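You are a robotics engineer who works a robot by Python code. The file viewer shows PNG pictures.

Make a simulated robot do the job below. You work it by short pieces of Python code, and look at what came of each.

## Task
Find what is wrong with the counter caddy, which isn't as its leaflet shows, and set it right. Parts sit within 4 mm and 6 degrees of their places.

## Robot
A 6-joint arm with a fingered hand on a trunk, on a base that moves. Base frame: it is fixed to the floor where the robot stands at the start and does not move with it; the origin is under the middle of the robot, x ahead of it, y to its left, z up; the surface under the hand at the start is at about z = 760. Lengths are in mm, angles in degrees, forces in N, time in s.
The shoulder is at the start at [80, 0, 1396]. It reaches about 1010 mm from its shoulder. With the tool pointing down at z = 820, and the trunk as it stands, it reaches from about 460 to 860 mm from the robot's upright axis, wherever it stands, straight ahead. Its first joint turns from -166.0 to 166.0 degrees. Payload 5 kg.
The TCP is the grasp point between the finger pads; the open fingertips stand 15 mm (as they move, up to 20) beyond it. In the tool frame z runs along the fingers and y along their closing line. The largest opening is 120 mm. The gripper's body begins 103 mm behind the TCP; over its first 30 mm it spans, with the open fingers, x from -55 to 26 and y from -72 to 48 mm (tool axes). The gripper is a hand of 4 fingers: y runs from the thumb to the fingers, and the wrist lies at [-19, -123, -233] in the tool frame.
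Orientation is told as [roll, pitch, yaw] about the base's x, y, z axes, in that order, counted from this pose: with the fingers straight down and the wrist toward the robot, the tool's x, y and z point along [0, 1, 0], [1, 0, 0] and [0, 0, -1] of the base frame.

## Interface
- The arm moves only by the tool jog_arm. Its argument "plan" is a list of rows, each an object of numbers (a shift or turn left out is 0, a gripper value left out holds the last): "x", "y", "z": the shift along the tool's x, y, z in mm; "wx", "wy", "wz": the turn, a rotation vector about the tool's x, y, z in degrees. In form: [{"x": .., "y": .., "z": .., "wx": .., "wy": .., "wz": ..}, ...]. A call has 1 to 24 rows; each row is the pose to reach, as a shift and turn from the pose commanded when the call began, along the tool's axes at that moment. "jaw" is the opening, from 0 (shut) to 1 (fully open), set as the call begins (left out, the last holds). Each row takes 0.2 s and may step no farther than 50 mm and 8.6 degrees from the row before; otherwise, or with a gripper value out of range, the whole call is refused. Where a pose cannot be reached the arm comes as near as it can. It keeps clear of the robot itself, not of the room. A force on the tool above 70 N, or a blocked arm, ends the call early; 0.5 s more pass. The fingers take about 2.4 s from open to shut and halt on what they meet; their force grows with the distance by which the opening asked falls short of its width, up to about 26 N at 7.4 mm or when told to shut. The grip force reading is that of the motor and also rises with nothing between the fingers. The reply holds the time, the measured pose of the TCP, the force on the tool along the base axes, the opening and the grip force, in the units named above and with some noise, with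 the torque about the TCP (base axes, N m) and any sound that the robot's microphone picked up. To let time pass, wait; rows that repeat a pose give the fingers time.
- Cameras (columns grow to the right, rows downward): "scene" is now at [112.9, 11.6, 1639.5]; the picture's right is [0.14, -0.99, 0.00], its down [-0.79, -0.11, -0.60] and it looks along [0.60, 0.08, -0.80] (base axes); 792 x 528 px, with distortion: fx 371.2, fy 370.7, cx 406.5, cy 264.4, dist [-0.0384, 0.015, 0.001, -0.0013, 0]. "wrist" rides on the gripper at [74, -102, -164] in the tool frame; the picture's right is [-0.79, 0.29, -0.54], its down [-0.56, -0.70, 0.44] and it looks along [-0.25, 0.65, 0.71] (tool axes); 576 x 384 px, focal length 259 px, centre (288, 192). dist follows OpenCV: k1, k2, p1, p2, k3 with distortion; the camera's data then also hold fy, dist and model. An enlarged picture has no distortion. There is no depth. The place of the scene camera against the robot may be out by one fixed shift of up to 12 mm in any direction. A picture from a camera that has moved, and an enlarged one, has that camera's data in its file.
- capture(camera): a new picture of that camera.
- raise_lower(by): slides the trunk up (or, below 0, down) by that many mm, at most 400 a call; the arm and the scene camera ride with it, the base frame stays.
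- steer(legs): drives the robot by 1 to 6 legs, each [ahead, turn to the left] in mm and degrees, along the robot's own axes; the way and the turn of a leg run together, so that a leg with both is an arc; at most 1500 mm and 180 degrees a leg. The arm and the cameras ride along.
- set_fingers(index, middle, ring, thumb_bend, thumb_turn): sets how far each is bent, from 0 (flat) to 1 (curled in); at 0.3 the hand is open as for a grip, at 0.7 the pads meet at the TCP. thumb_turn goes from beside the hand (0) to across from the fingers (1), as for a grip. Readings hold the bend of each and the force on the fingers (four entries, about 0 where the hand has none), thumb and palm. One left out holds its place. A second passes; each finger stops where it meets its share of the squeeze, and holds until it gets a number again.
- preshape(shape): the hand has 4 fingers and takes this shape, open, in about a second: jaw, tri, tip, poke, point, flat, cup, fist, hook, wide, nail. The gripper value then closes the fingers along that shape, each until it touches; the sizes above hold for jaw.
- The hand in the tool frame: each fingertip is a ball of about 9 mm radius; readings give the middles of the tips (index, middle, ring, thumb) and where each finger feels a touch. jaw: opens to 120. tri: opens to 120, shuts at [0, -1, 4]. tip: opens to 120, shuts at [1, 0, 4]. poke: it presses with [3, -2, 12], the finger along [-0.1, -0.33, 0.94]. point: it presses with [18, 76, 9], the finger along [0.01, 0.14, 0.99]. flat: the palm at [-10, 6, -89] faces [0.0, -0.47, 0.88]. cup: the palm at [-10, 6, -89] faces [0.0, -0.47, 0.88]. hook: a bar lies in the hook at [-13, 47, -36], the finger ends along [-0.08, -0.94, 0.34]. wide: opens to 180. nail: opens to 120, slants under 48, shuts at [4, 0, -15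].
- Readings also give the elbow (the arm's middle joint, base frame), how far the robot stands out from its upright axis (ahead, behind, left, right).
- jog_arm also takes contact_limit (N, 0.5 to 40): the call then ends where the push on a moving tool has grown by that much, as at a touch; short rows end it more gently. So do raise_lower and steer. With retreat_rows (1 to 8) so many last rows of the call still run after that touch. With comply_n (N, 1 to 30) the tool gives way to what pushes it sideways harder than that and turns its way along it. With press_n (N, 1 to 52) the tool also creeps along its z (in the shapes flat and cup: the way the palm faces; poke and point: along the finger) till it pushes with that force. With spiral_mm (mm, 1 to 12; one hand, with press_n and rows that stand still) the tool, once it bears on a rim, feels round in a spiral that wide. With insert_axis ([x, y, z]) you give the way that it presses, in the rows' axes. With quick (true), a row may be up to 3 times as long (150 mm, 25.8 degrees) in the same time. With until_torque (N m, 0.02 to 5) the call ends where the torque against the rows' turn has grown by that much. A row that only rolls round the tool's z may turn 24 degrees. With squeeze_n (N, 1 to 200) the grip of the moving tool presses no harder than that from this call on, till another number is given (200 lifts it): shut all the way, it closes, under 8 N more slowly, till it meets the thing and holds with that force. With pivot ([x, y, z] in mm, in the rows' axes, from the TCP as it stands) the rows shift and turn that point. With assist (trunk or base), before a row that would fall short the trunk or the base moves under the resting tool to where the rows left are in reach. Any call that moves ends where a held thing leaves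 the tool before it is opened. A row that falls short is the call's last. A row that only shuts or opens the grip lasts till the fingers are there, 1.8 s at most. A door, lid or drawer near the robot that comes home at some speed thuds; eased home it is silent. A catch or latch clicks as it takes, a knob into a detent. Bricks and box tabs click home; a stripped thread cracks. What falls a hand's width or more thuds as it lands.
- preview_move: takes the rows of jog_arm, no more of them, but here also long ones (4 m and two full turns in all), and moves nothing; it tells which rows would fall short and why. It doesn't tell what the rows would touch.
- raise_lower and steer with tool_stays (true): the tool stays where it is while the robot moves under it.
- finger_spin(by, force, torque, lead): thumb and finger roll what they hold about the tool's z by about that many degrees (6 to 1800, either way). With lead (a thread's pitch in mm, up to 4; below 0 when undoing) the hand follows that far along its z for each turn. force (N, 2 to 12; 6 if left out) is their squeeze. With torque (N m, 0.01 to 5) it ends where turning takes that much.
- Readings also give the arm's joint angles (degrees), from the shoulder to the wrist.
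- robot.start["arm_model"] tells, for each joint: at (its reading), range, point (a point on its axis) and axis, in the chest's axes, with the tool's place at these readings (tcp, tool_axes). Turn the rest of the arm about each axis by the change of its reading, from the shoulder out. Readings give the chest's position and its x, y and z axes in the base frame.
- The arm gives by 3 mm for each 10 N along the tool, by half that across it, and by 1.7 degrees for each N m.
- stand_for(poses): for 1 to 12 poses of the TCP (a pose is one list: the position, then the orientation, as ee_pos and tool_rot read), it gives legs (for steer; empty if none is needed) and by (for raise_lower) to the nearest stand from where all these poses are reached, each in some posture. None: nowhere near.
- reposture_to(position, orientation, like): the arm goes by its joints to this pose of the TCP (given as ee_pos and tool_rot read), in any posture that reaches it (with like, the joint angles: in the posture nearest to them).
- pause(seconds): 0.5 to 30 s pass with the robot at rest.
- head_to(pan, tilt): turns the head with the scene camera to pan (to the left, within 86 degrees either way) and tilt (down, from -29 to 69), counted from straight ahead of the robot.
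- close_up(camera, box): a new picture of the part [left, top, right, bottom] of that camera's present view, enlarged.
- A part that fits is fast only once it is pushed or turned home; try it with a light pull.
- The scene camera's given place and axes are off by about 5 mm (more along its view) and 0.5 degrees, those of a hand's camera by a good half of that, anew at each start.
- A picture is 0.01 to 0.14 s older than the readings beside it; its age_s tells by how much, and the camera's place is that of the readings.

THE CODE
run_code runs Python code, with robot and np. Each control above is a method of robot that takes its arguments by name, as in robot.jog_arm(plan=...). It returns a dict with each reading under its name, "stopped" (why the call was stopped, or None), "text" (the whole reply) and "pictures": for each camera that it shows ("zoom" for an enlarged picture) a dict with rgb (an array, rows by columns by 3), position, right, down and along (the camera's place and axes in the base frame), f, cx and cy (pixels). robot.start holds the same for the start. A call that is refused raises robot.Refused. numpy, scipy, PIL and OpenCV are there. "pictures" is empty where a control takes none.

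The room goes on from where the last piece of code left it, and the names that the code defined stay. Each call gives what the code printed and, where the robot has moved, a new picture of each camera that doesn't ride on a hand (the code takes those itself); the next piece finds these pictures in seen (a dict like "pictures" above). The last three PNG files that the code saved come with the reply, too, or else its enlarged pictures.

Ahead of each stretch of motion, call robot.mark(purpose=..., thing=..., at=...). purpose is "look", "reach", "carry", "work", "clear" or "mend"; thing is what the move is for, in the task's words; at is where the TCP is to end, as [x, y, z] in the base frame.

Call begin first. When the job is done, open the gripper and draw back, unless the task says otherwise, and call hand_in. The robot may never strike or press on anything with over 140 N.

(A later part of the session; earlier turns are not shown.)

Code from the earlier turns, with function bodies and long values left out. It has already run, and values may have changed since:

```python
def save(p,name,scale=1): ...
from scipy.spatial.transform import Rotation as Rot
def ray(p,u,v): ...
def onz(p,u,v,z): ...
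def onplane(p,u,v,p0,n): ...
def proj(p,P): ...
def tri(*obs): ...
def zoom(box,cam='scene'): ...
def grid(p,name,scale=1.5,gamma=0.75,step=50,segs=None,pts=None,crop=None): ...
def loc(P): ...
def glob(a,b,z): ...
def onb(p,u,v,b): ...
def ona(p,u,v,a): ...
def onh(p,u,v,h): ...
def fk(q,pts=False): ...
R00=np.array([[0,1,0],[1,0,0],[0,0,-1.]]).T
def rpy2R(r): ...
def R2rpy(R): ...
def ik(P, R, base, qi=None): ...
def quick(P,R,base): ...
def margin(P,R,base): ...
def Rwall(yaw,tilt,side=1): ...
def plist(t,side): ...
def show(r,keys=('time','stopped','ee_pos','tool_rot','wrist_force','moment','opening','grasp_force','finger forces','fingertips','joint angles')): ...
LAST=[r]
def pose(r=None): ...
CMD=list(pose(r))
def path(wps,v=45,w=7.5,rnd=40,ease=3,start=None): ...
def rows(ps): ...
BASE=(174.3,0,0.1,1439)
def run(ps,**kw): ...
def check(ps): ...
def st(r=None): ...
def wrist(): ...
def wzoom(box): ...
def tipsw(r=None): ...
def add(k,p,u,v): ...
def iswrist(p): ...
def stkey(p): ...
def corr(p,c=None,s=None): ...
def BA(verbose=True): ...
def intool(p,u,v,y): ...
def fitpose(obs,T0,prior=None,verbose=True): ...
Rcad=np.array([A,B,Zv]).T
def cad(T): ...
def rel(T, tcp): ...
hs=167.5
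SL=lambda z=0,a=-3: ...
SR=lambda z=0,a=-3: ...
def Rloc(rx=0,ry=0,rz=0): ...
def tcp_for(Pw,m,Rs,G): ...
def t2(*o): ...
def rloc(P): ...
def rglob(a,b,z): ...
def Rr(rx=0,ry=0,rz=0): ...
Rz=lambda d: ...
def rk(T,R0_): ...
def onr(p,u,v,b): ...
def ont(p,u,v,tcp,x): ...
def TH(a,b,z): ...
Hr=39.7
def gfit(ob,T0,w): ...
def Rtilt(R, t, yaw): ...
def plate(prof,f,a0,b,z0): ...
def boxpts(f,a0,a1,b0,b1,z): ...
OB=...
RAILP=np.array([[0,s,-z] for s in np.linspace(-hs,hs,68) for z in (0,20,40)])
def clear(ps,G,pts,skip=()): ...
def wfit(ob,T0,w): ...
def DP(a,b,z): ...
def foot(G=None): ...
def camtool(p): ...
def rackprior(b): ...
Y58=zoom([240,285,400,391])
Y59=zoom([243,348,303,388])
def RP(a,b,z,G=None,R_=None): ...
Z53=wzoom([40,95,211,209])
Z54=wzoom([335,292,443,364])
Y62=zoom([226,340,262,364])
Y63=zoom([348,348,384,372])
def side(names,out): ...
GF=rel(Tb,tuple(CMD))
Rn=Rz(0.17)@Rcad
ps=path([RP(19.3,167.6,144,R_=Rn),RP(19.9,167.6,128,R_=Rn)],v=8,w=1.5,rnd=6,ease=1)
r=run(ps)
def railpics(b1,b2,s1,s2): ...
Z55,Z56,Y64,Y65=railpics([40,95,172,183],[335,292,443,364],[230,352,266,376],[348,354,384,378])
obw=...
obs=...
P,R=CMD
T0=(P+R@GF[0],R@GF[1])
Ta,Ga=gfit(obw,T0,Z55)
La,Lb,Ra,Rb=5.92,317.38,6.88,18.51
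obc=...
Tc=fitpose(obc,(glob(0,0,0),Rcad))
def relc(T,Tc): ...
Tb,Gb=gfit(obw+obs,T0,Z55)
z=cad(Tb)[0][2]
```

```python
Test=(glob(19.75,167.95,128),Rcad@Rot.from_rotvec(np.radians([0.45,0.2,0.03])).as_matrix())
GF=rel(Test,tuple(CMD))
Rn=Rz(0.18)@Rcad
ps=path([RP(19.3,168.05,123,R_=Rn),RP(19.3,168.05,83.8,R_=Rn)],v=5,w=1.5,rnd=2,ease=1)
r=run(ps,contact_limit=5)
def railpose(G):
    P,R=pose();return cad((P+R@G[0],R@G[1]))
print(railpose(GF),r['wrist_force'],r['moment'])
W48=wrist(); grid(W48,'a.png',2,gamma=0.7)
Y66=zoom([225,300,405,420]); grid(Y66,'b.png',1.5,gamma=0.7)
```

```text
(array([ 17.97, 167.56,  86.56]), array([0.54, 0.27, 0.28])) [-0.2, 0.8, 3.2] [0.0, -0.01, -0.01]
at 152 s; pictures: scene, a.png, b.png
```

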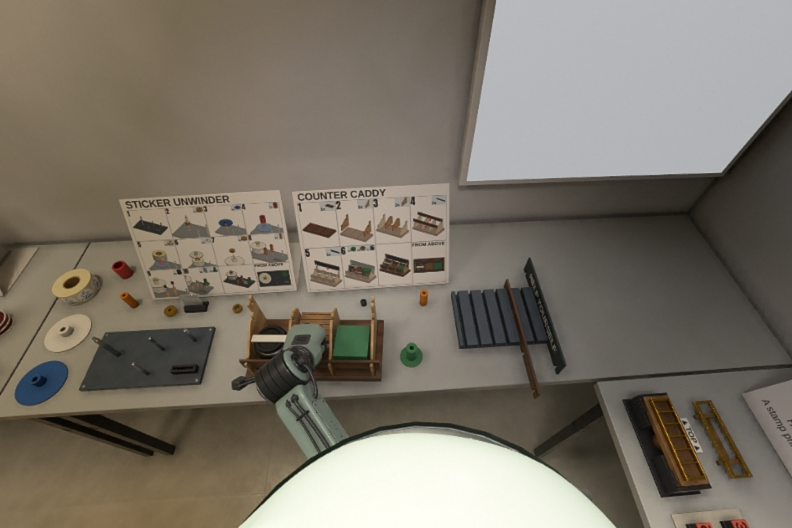

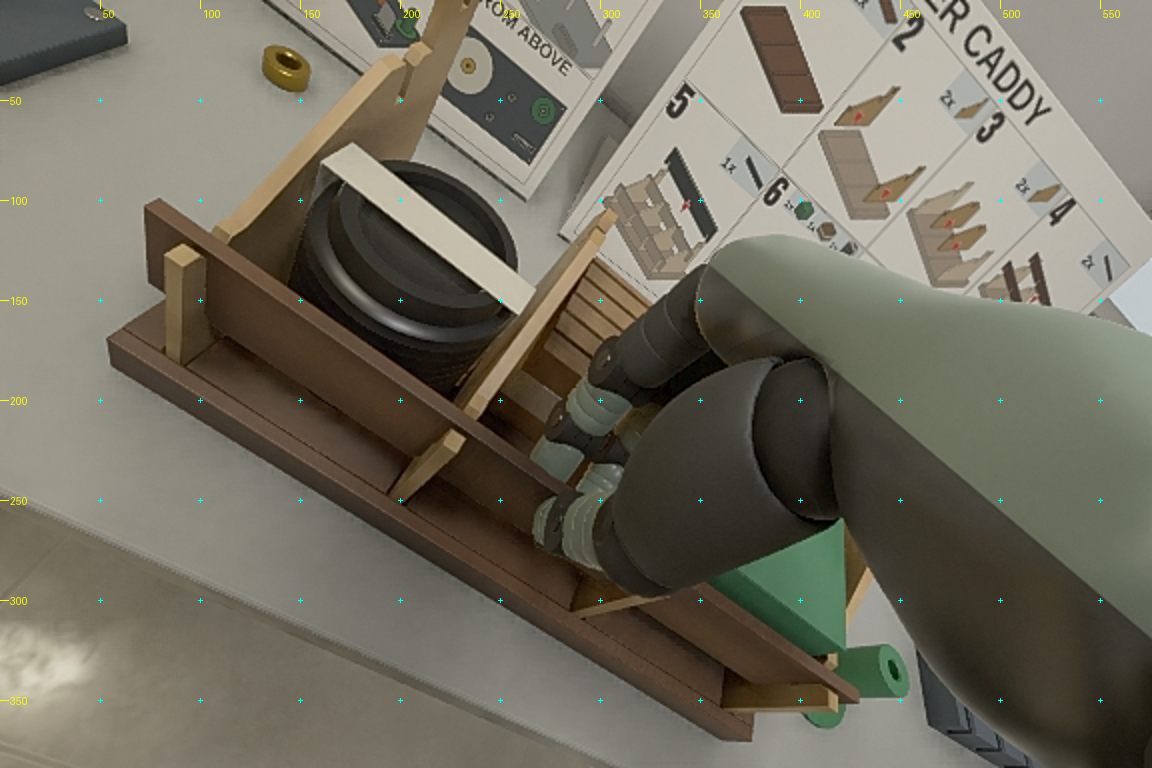

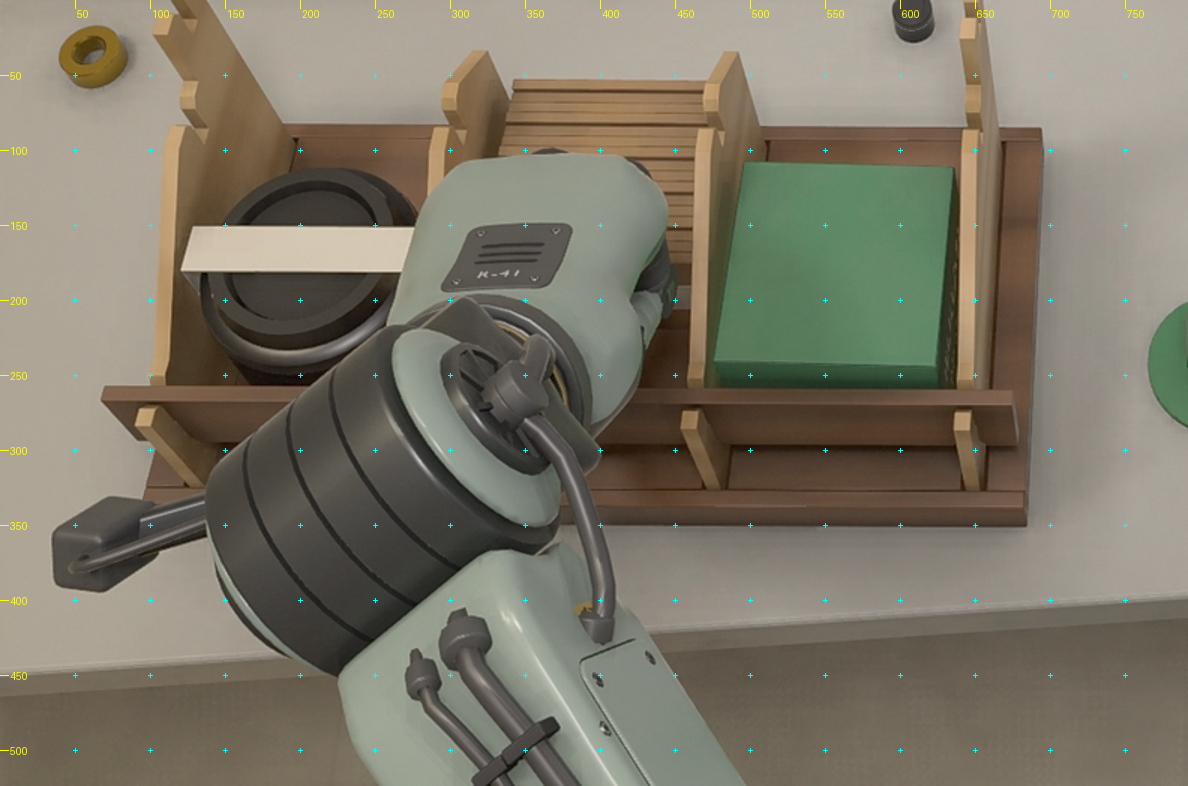

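```python
Z57=wzoom([55,90,151,154]); grid(Z57,'a.png',2,gamma=0.7)
Z58=wzoom([350,305,446,369]); grid(Z58,'b.png',2,gamma=0.7)
print('pack (scene, earlier)')
for u,v in [(463,200),(422,406)]: print(onh(corr(Y58),u/1.5,v/1.5,85.3))
for u,v in [(514,79),(706,81)]: print(onh(corr(Y66),u/1.5,v/1.5,85.3))
print(LAST[0]['text'])
```

```text
pack (scene, earlier)
[151.19 207.84  85.3 ]
[ 72.31 207.66  85.3 ]
[151.19 207.53  85.3 ]
[151.02 130.45  85.3 ]
time: 152.2
ee_pos: [600.7, 288.7, 843.5]
tool_rot: [-0.2, -0.5, 10.4]
wrist_force: [-0.2, 0.8, 3.2]
moment: [0.0, -0.01, -0.01]
opening: 0.7
grasp_force: 17.7
shape: tri
bend: [0.7, 0.7, 1.0, 0.69, 1.0]
finger forces: [8.5, 9.9, 0.1, 0.0, 18.5, 0.0]
fingertips: [[11.4, 8.0, 3.7], [-11.7, 7.0, 3.6], [-32.4, -4.8, -78.0], [-0.4, -10.8, 4.2]]
touch: [[10.4, 1.4, 4.1], [-11.8, 0.5, 3.9], -, [-1.5, -3.9, 4.7]]
joint angles: [-47.5, -5.8, 0.0, 109.9, -22.8, -74.0, 37.4]
elbow: [250.1, -3.4, 1031.8]
joints allow a turn about the tool's z of: [70.0, -140.0]
trunk travel left (down, up): [-718.0, 122.0]
robot x, y, heading: [174.8, 0.3, 0.2]
stands out: [488.0, 296.0, 358.0, 338.0]
chest position: [173.8, 0.1, 1439.4]
chest axes: [[1.0, 0.0016, 0.0001], [-0.0016, 1.0, 0.0001], [-0.0001, -0.0001, 1.0]]
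head pan, tilt: [8.0, 53.0]
at 152 s; pictures: a.png, b.png
```

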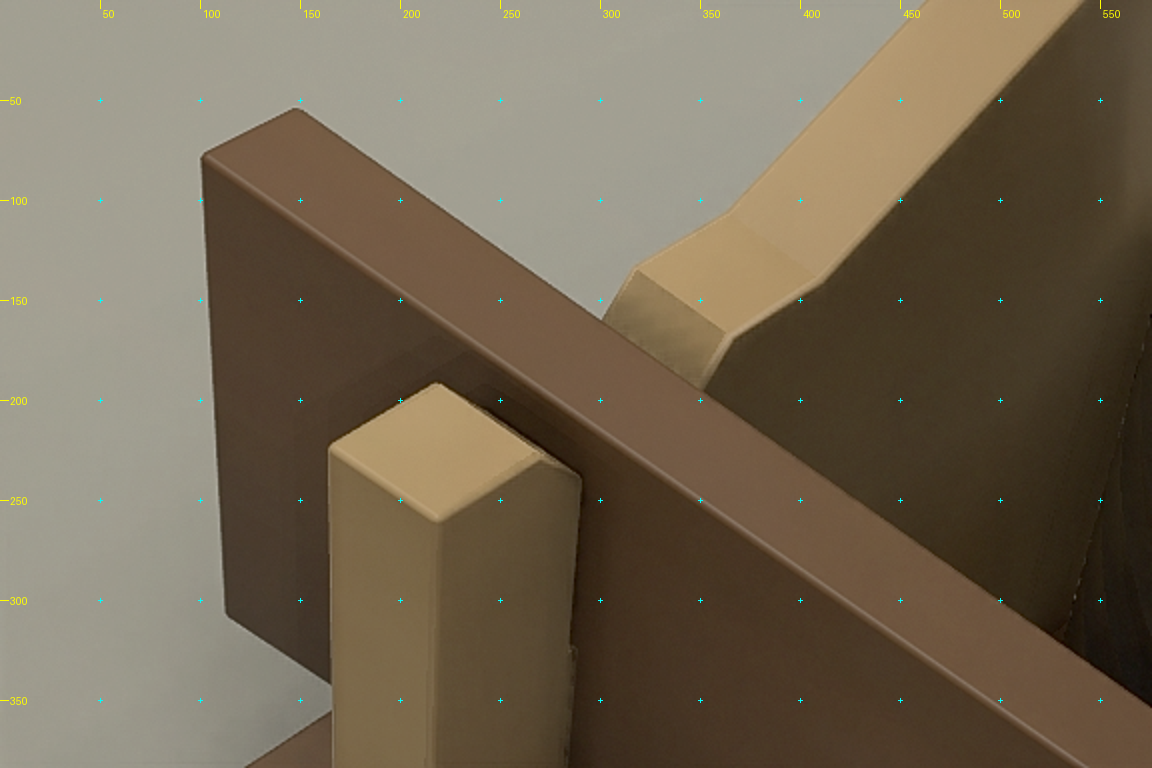

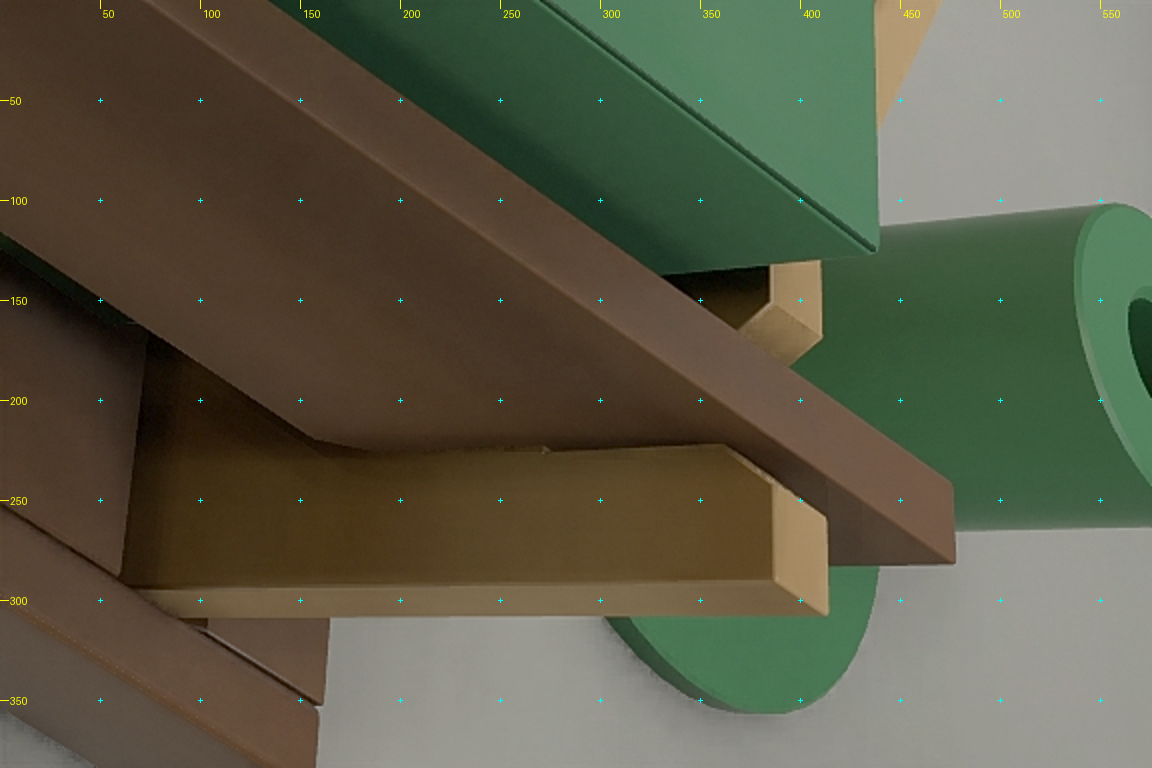

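```python
OB['frail']=np.array([glob(19.3,168,85)+Rcad@p for p in RAILP])
Rp=Rcad@Rot.from_euler('y',24,degrees=True).as_matrix()@R00
print('tool z in caddy',Rcad.T@Rp[:,2],'y',Rcad.T@Rp[:,1])
ftip=np.array([0,60,4.])
def FP(a,b,z,R_=None):
    R_=Rp if R_ is None else R_
    return (glob(a,b,z)-R_@ftip,R_)
print([round(float(margin(*FP(a,165,z),BASE)),1) for a,z in [(166,110),(166,55),(115,55),(120,140)]],loc(FP(166,165,55)[0]))
P,R=pose()
robot.mark(purpose='clear',thing='front rail',at=list(P+[0,0,35]))
r=run([tuple(CMD)],jaw=0.12);print(r['opening'],r['grasp_force'],r['wrist_force'])
CMD[:]=pose();P,R=pose()
robot.mark(purpose='reach',thing='stirrer pack',at=list(FP(166,164.5,55)[0]))
ps=path([(P+[0,0,38],R),FP(160,164.5,125),FP(167,164.5,104)],v=[18,25,15],w=5,rnd=[18,15],ease=2);check(ps)
r=run(ps,jaw=0.85);print(r['fingertips'],r['wrist_force'],r['opening'])
print([loc(x) for x in tipsw()])
W49=wrist(); grid(W49,'a.png',2,gamma=0.7)
Y67=zoom([225,280,405,400]); grid(Y67,'b.png',1.5,gamma=0.7)
```

```text
tool z in caddy [-0.41 -0.   -0.91] y [ 0.91 -0.   -0.41]
[14.9, 23.4, 20.4, 7.3] [112.81 165.    83.06]
15.7 0.1 [0.4, -0.6, -0.1]
11 rows, min margin 13.5
[[12.5, 59.0, 5.1], [-11.4, 59.9, 4.6], [-33.1, -8.6, -65.9], [0.2, -61.6, 3.6]] [0.4, -0.4, 0.1] 102.7
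[array([166.53, 177.33, 104.57]), array([167.59, 153.43, 104.78]), array([133.55, 132.13, 197.09]), array([ 56.9 , 165.13, 154.86])]
at 156 s; pictures: scene, a.png, b.png
```

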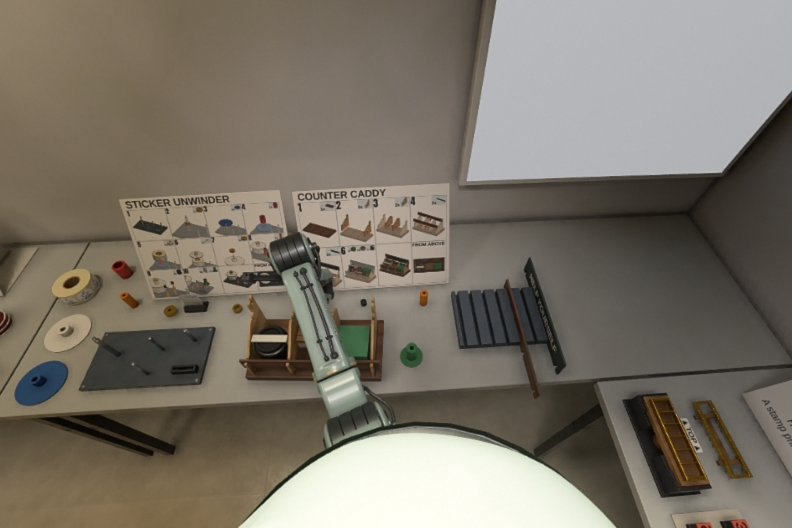

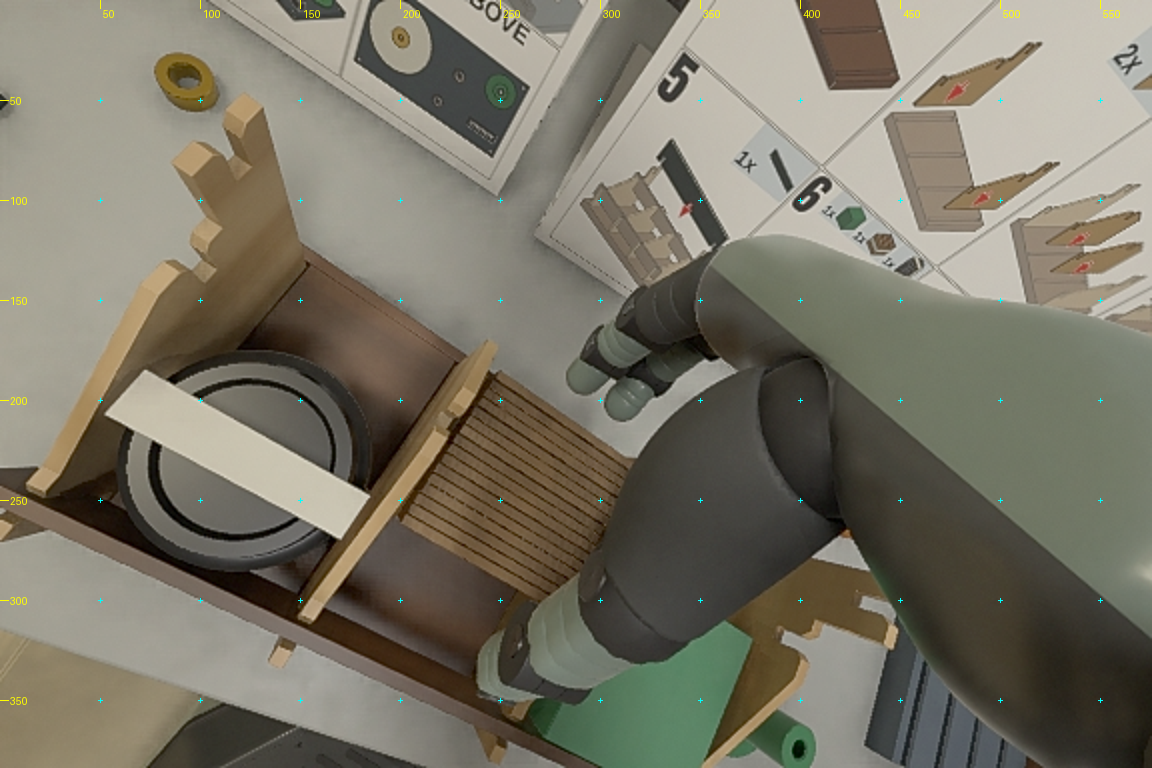

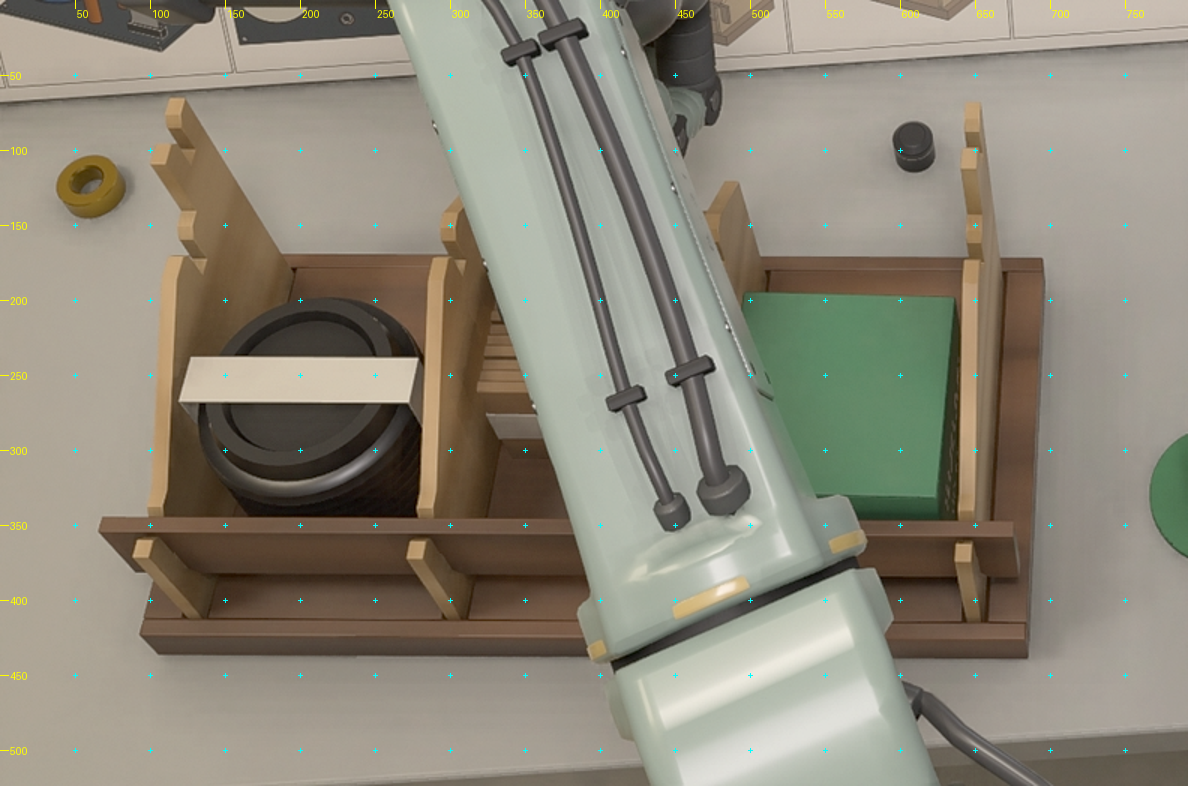

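```python
Z59=wzoom([235,160,331,224]); grid(Z59,'a.png',2,gamma=0.6)
Z60=wzoom([180,170,330,310]); grid(Z60,'b.png',2,gamma=0.7)
print(Z60['rgb'].shape)
```

```text
(384, 576, 3)
at 156 s; pictures: a.png, b.png
```

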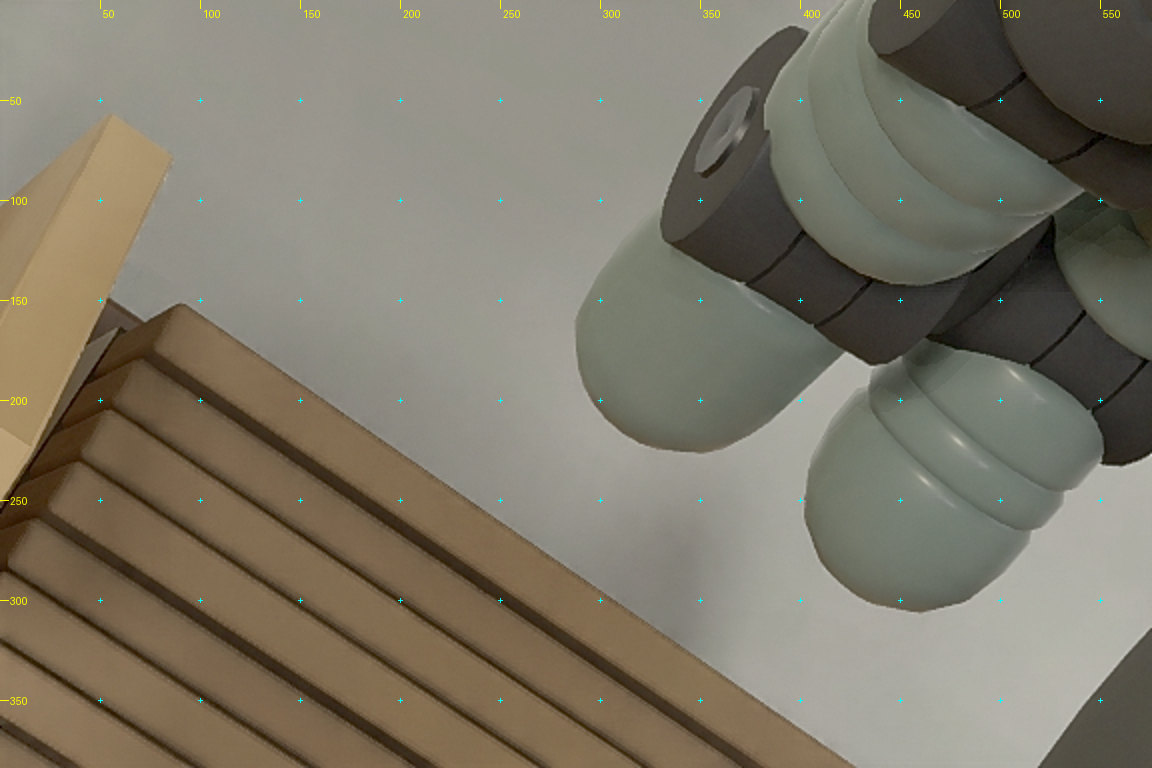

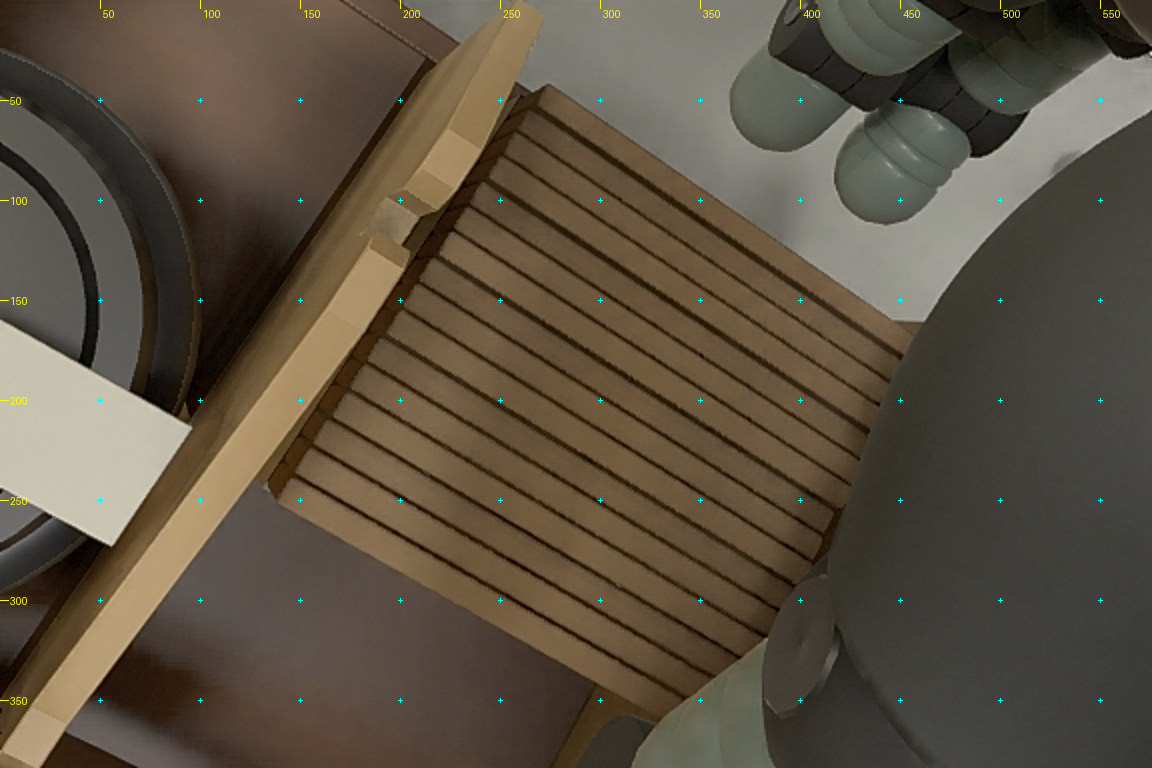

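```python
c=corr(Z59)
print('index',onh(c,347.5,166.5,104.6),'middle',onh(c,459.5,248,104.7))
print('pack rear',onh(c,90,151,85.3),onh(c,428,383,85.3))
c=corr(Z60)
print('pack',onh(c,272.5,42,85.3),onh(c,139,250.5,85.3),onh(c,328,361,85.3),onh(c,418,255,85.3))
print('div3 right face',onh(c,19,384,84.8),onh(c,205,127,124.5))
print('rail back edge',onh(corr(W49),50,254,85),onh(corr(W49),250,354,85))
```

```text
index [167.36 174.69 104.6 ] middle [167.2  152.24 104.7 ]
pack rear [151.61 206.43  85.3 ] [151.54 137.95  85.3 ]
pack [151.12 206.85  85.3 ] [ 72.82 206.48  85.3 ] [ 71.51 133.88  85.3 ] [116.66 122.2   85.3 ]
div3 right face [ 26.57 214.43  84.8 ] [110.46 214.84 124.5 ]
rail back edge [ 29.27 297.35  85.  ] [ 27.05 127.12  85.  ]
at 156 s; pictures: none, as the robot has not moved
```

```python
ps=path([FP(167,163.5,62),FP(164,163.5,55)],v=[20,8],rnd=6,ease=1.5)
r=run(ps);print([loc(x) for x in tipsw()][:2],r['wrist_force'])
robot.mark(purpose='work',thing='stirrer pack',at=list(FP(116,167.3,55)[0]))
ps=path([FP(161,163.5,55),FP(126,166.8,55)],v=5,rnd=1,ease=1)
r=run(ps,contact_limit=6);print([loc(x) for x in tipsw()][:2],r['wrist_force'],r['touch']);print(r['text'].split('\n')[9:12])
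W50=wrist(); grid(W50,'a.png',2,gamma=0.7)
Z61=wzoom([170,130,350,270]); grid(Z61,'b.png',2,gamma=0.7)
Y68=zoom([270,310,360,385]); grid(Y68,'c.png',1.5,gamma=0.7)
```

```text
[array([163.11, 177.37,  55.94]), array([164.23, 153.47,  56.19])] [0.4, -0.2, 0.4]
[array([125.4 , 178.61,  55.88]), array([125.75, 154.31,  55.32])] [-0.2, -0.4, 0.7] [[11.1, 52.0, 8.0], [-10.9, 52.6, 8.1], None, None]
['finger forces: [0.4, 0.4, 0.0, 0.0, 0.0, 0.0]', 'fingertips: [[12.9, 59.3, 4.0], [-11.4, 59.9, 4.6], [-33.3, -8.4, -65.4], [0.2, -61.6, 3.6]]', 'touch: [[11.1, 52.0, 8.0], [-10.9, 52.6, 8.1], -, -]']
at 160 s; pictures: scene, a.png, b.png, c.png
```

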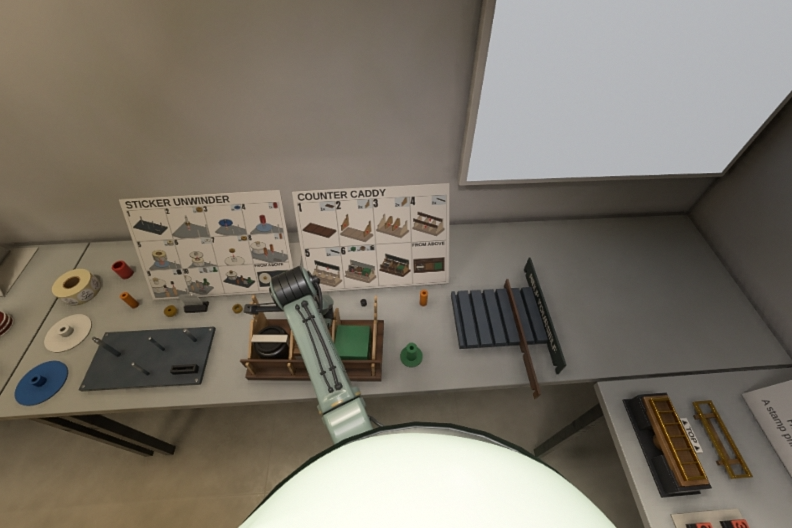

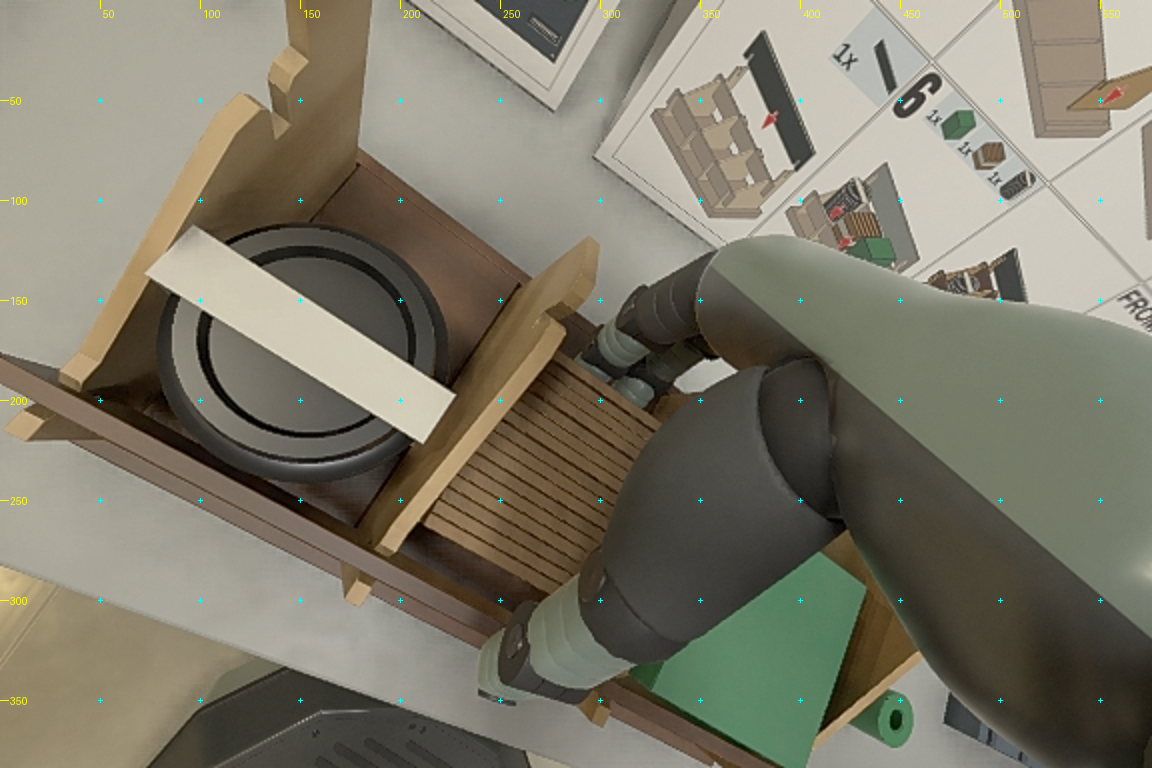

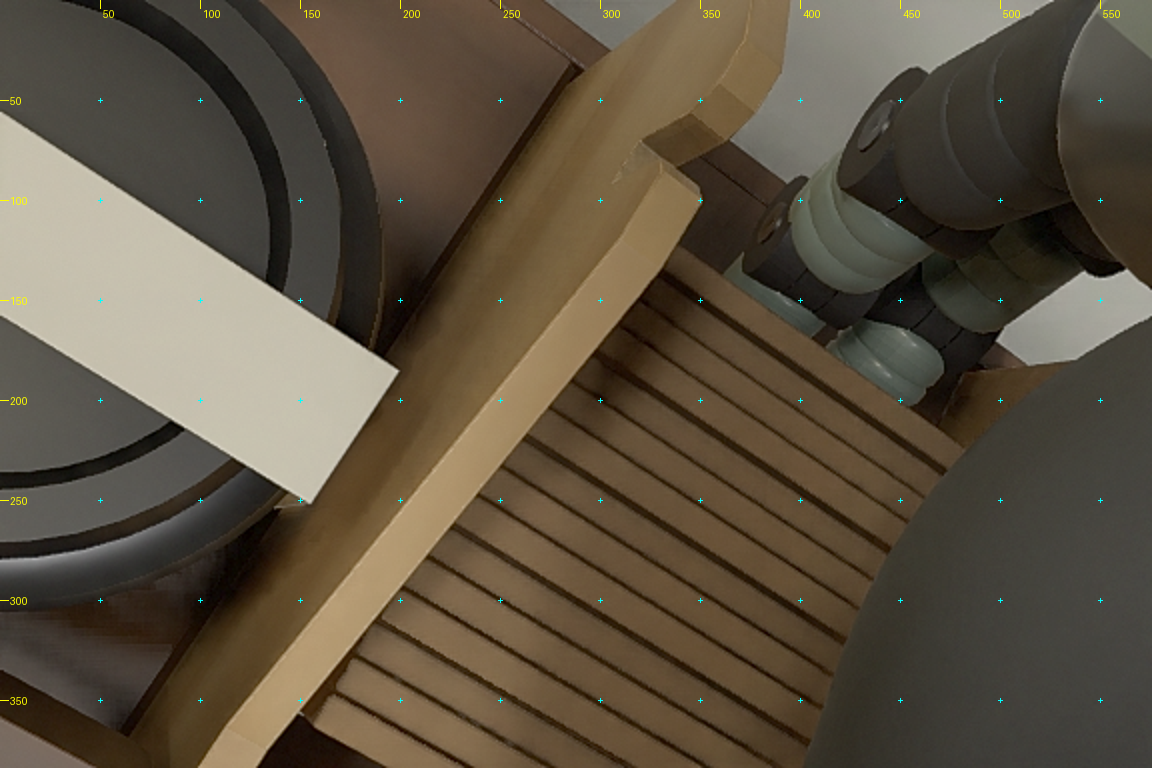

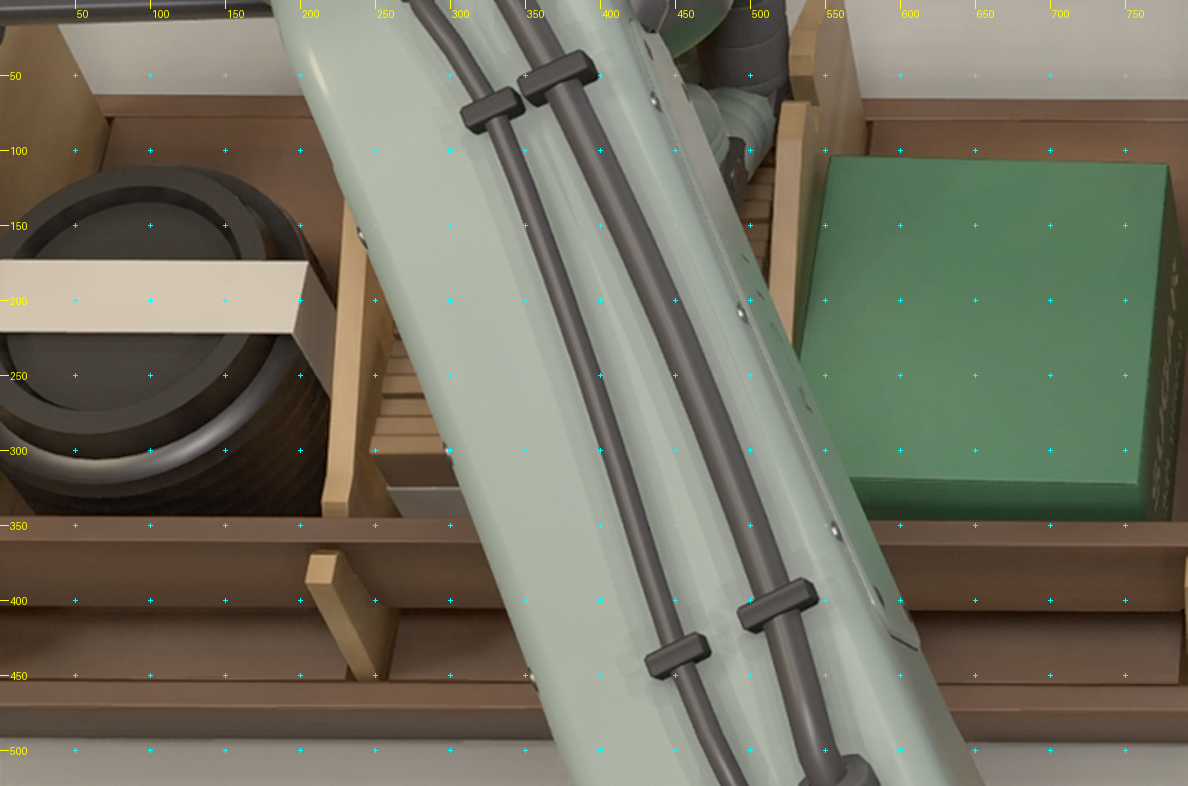

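```python
c=corr(Z61)
print('wrist front-left',onh(c,157,363.5,85.3),'rear edge',onh(c,339,123,85.3),onh(c,481,224,85.3),'div3 face',onh(c,134,376,84.8),onh(c,350,99,124.5))
print('front edge',onh(corr(W50),280,297,85.3))
c=corr(Y68)
print('scene front-left',onh(c,370/1.5,451/1.5,85.3),onh(c,440/1.5,452/1.5,85.3),'rail back',onh(c,400/1.5,518/1.5,85),'div3',onh(c,349/1.5,502/1.5,84.8))
```

```text
wrist front-left [ 37.78 208.24  85.3 ] rear edge [116.92 200.91  85.3 ] [117.42 147.14  85.3 ] div3 face [ 32.71 211.28  84.8 ] [108.23 210.   124.5 ]
front edge [ 40.07 152.24  85.3 ]
scene front-left [ 37.81 208.44  85.3 ] [ 37.71 192.19  85.3 ] rail back [ 21.74 198.57  85.  ] div3 [ 25.57 211.06  84.8 ]
at 160 s; pictures: none, as the robot has not moved
```

```python
Y69=zoom([225,280,405,400]); grid(Y69,'a.png',1.5,gamma=0.7)
Y70=zoom([236,348,296,388]); grid(Y70,'b.png',1.5,gamma=0.8)
Y71=zoom([310,305,355,335]); grid(Y71,'c.png',1.5,gamma=0.7)
print(LAST[0]['text'])
```

```text
time: 159.9
ee_pos: [652.8, 292.6, 843.5]
tool_rot: [-0.6, 23.7, 7.5]
wrist_force: [-0.2, -0.4, 0.7]
moment: [-0.01, -0.02, 0.03]
opening: 103.1
grasp_force: 0.1
shape: tri
bend: [0.36, 0.36, 0.95, 0.35, 0.98]
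finger forces: [0.4, 0.4, 0.0, 0.0, 0.0, 0.0]
fingertips: [[12.9, 59.3, 4.0], [-11.4, 59.9, 4.6], [-33.3, -8.4, -65.4], [0.2, -61.6, 3.6]]
touch: [[11.1, 52.0, 8.0], [-10.9, 52.6, 8.1], -, -]
joint angles: [-35.4, 13.6, 0.0, 92.0, -6.5, -93.9, 26.6]
elbow: [365.2, 73.5, 1055.1]
joints allow a turn about the tool's z of: [60.0, -120.0]
trunk travel left (down, up): [-718.0, 122.0]
robot x, y, heading: [174.8, 0.3, 0.2]
stands out: [583.0, 296.0, 380.0, 338.0]
chest position: [173.9, 0.4, 1439.4]
chest axes: [[1.0, 0.0015, 0.0], [-0.0015, 1.0, 0.0], [0.0, 0.0, 1.0]]
head pan, tilt: [8.0, 53.0]
at 160 s; pictures: a.png, b.png, c.png
```

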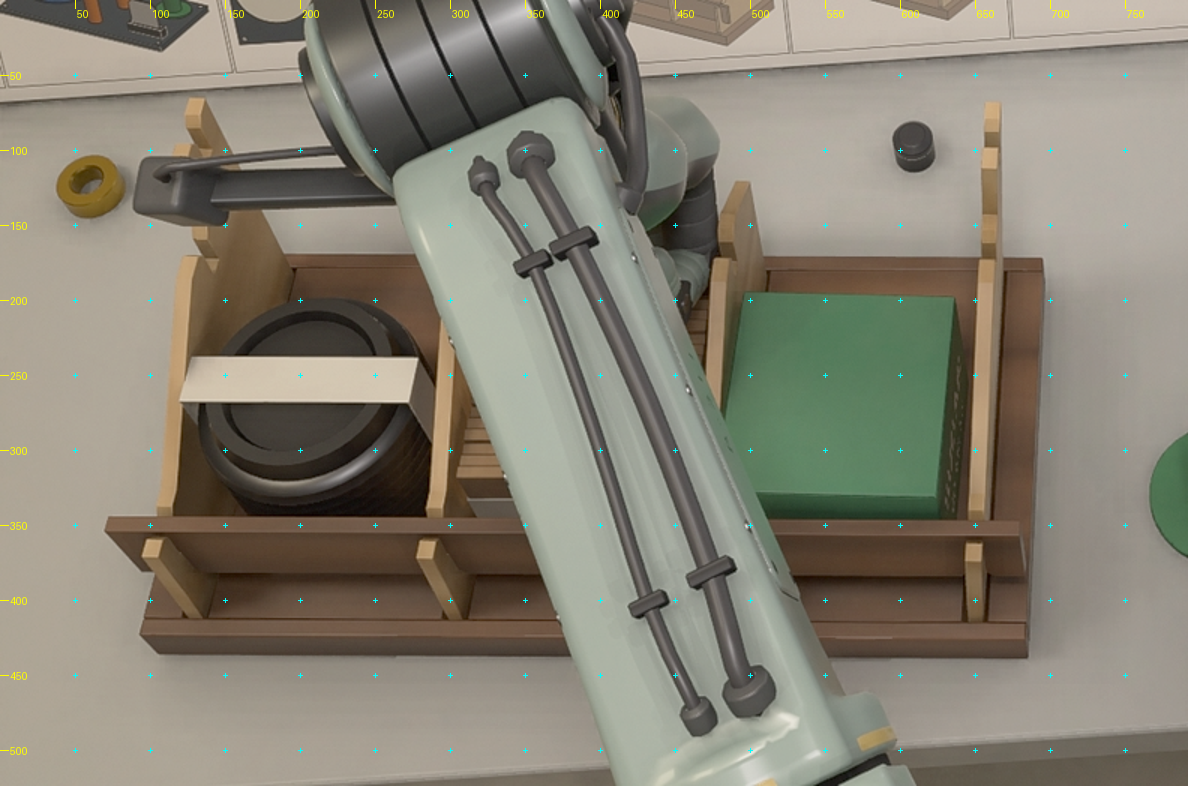

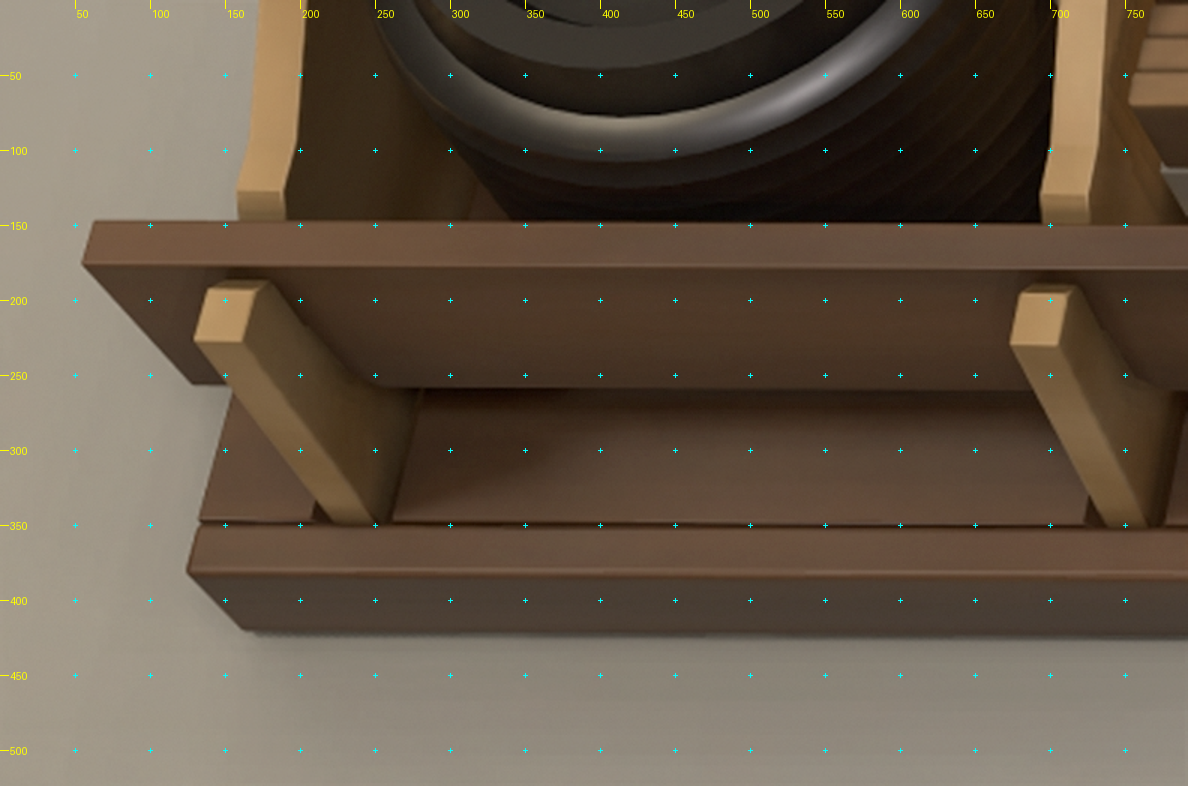

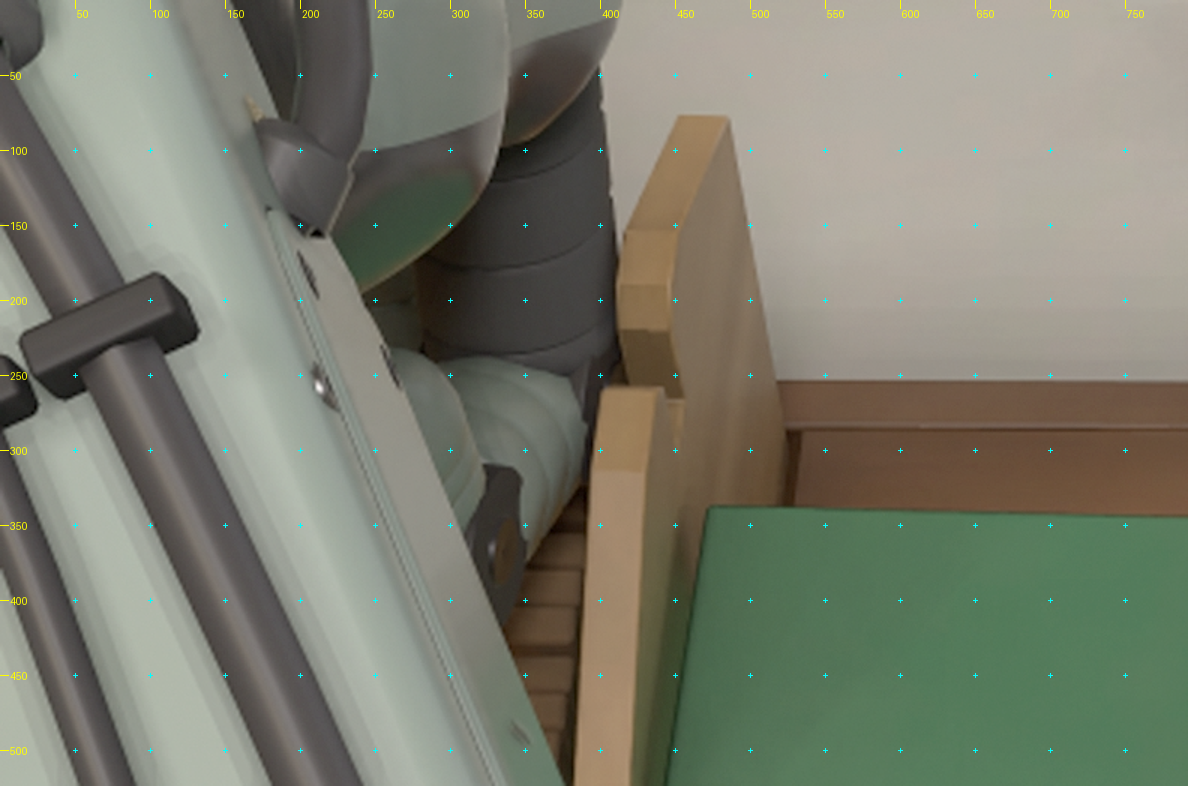

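```python
ps=path([FP(115.6,169.2,55)],v=4,ease=1)
r=run(ps,contact_limit=6);print([loc(x) for x in tipsw()][:2],r['wrist_force'],r['touch'])
Y72=zoom([270,310,360,385]); grid(Y72,'c.png',1.5,gamma=0.7)
Z62=wzoom([170,130,350,270]); grid(Z62,'b.png',2,gamma=0.7)
Y73=zoom([225,280,405,400]); grid(Y73,'a.png',1.5,gamma=0.7)
```

```text
[array([115.8 , 181.82,  55.91]), array([116.13, 157.52,  55.31])] [0.9, 0.2, 0.7] [None, [-10.6, 53.4, 8.2], None, None]
at 161 s; pictures: scene, c.png, b.png, a.png
```

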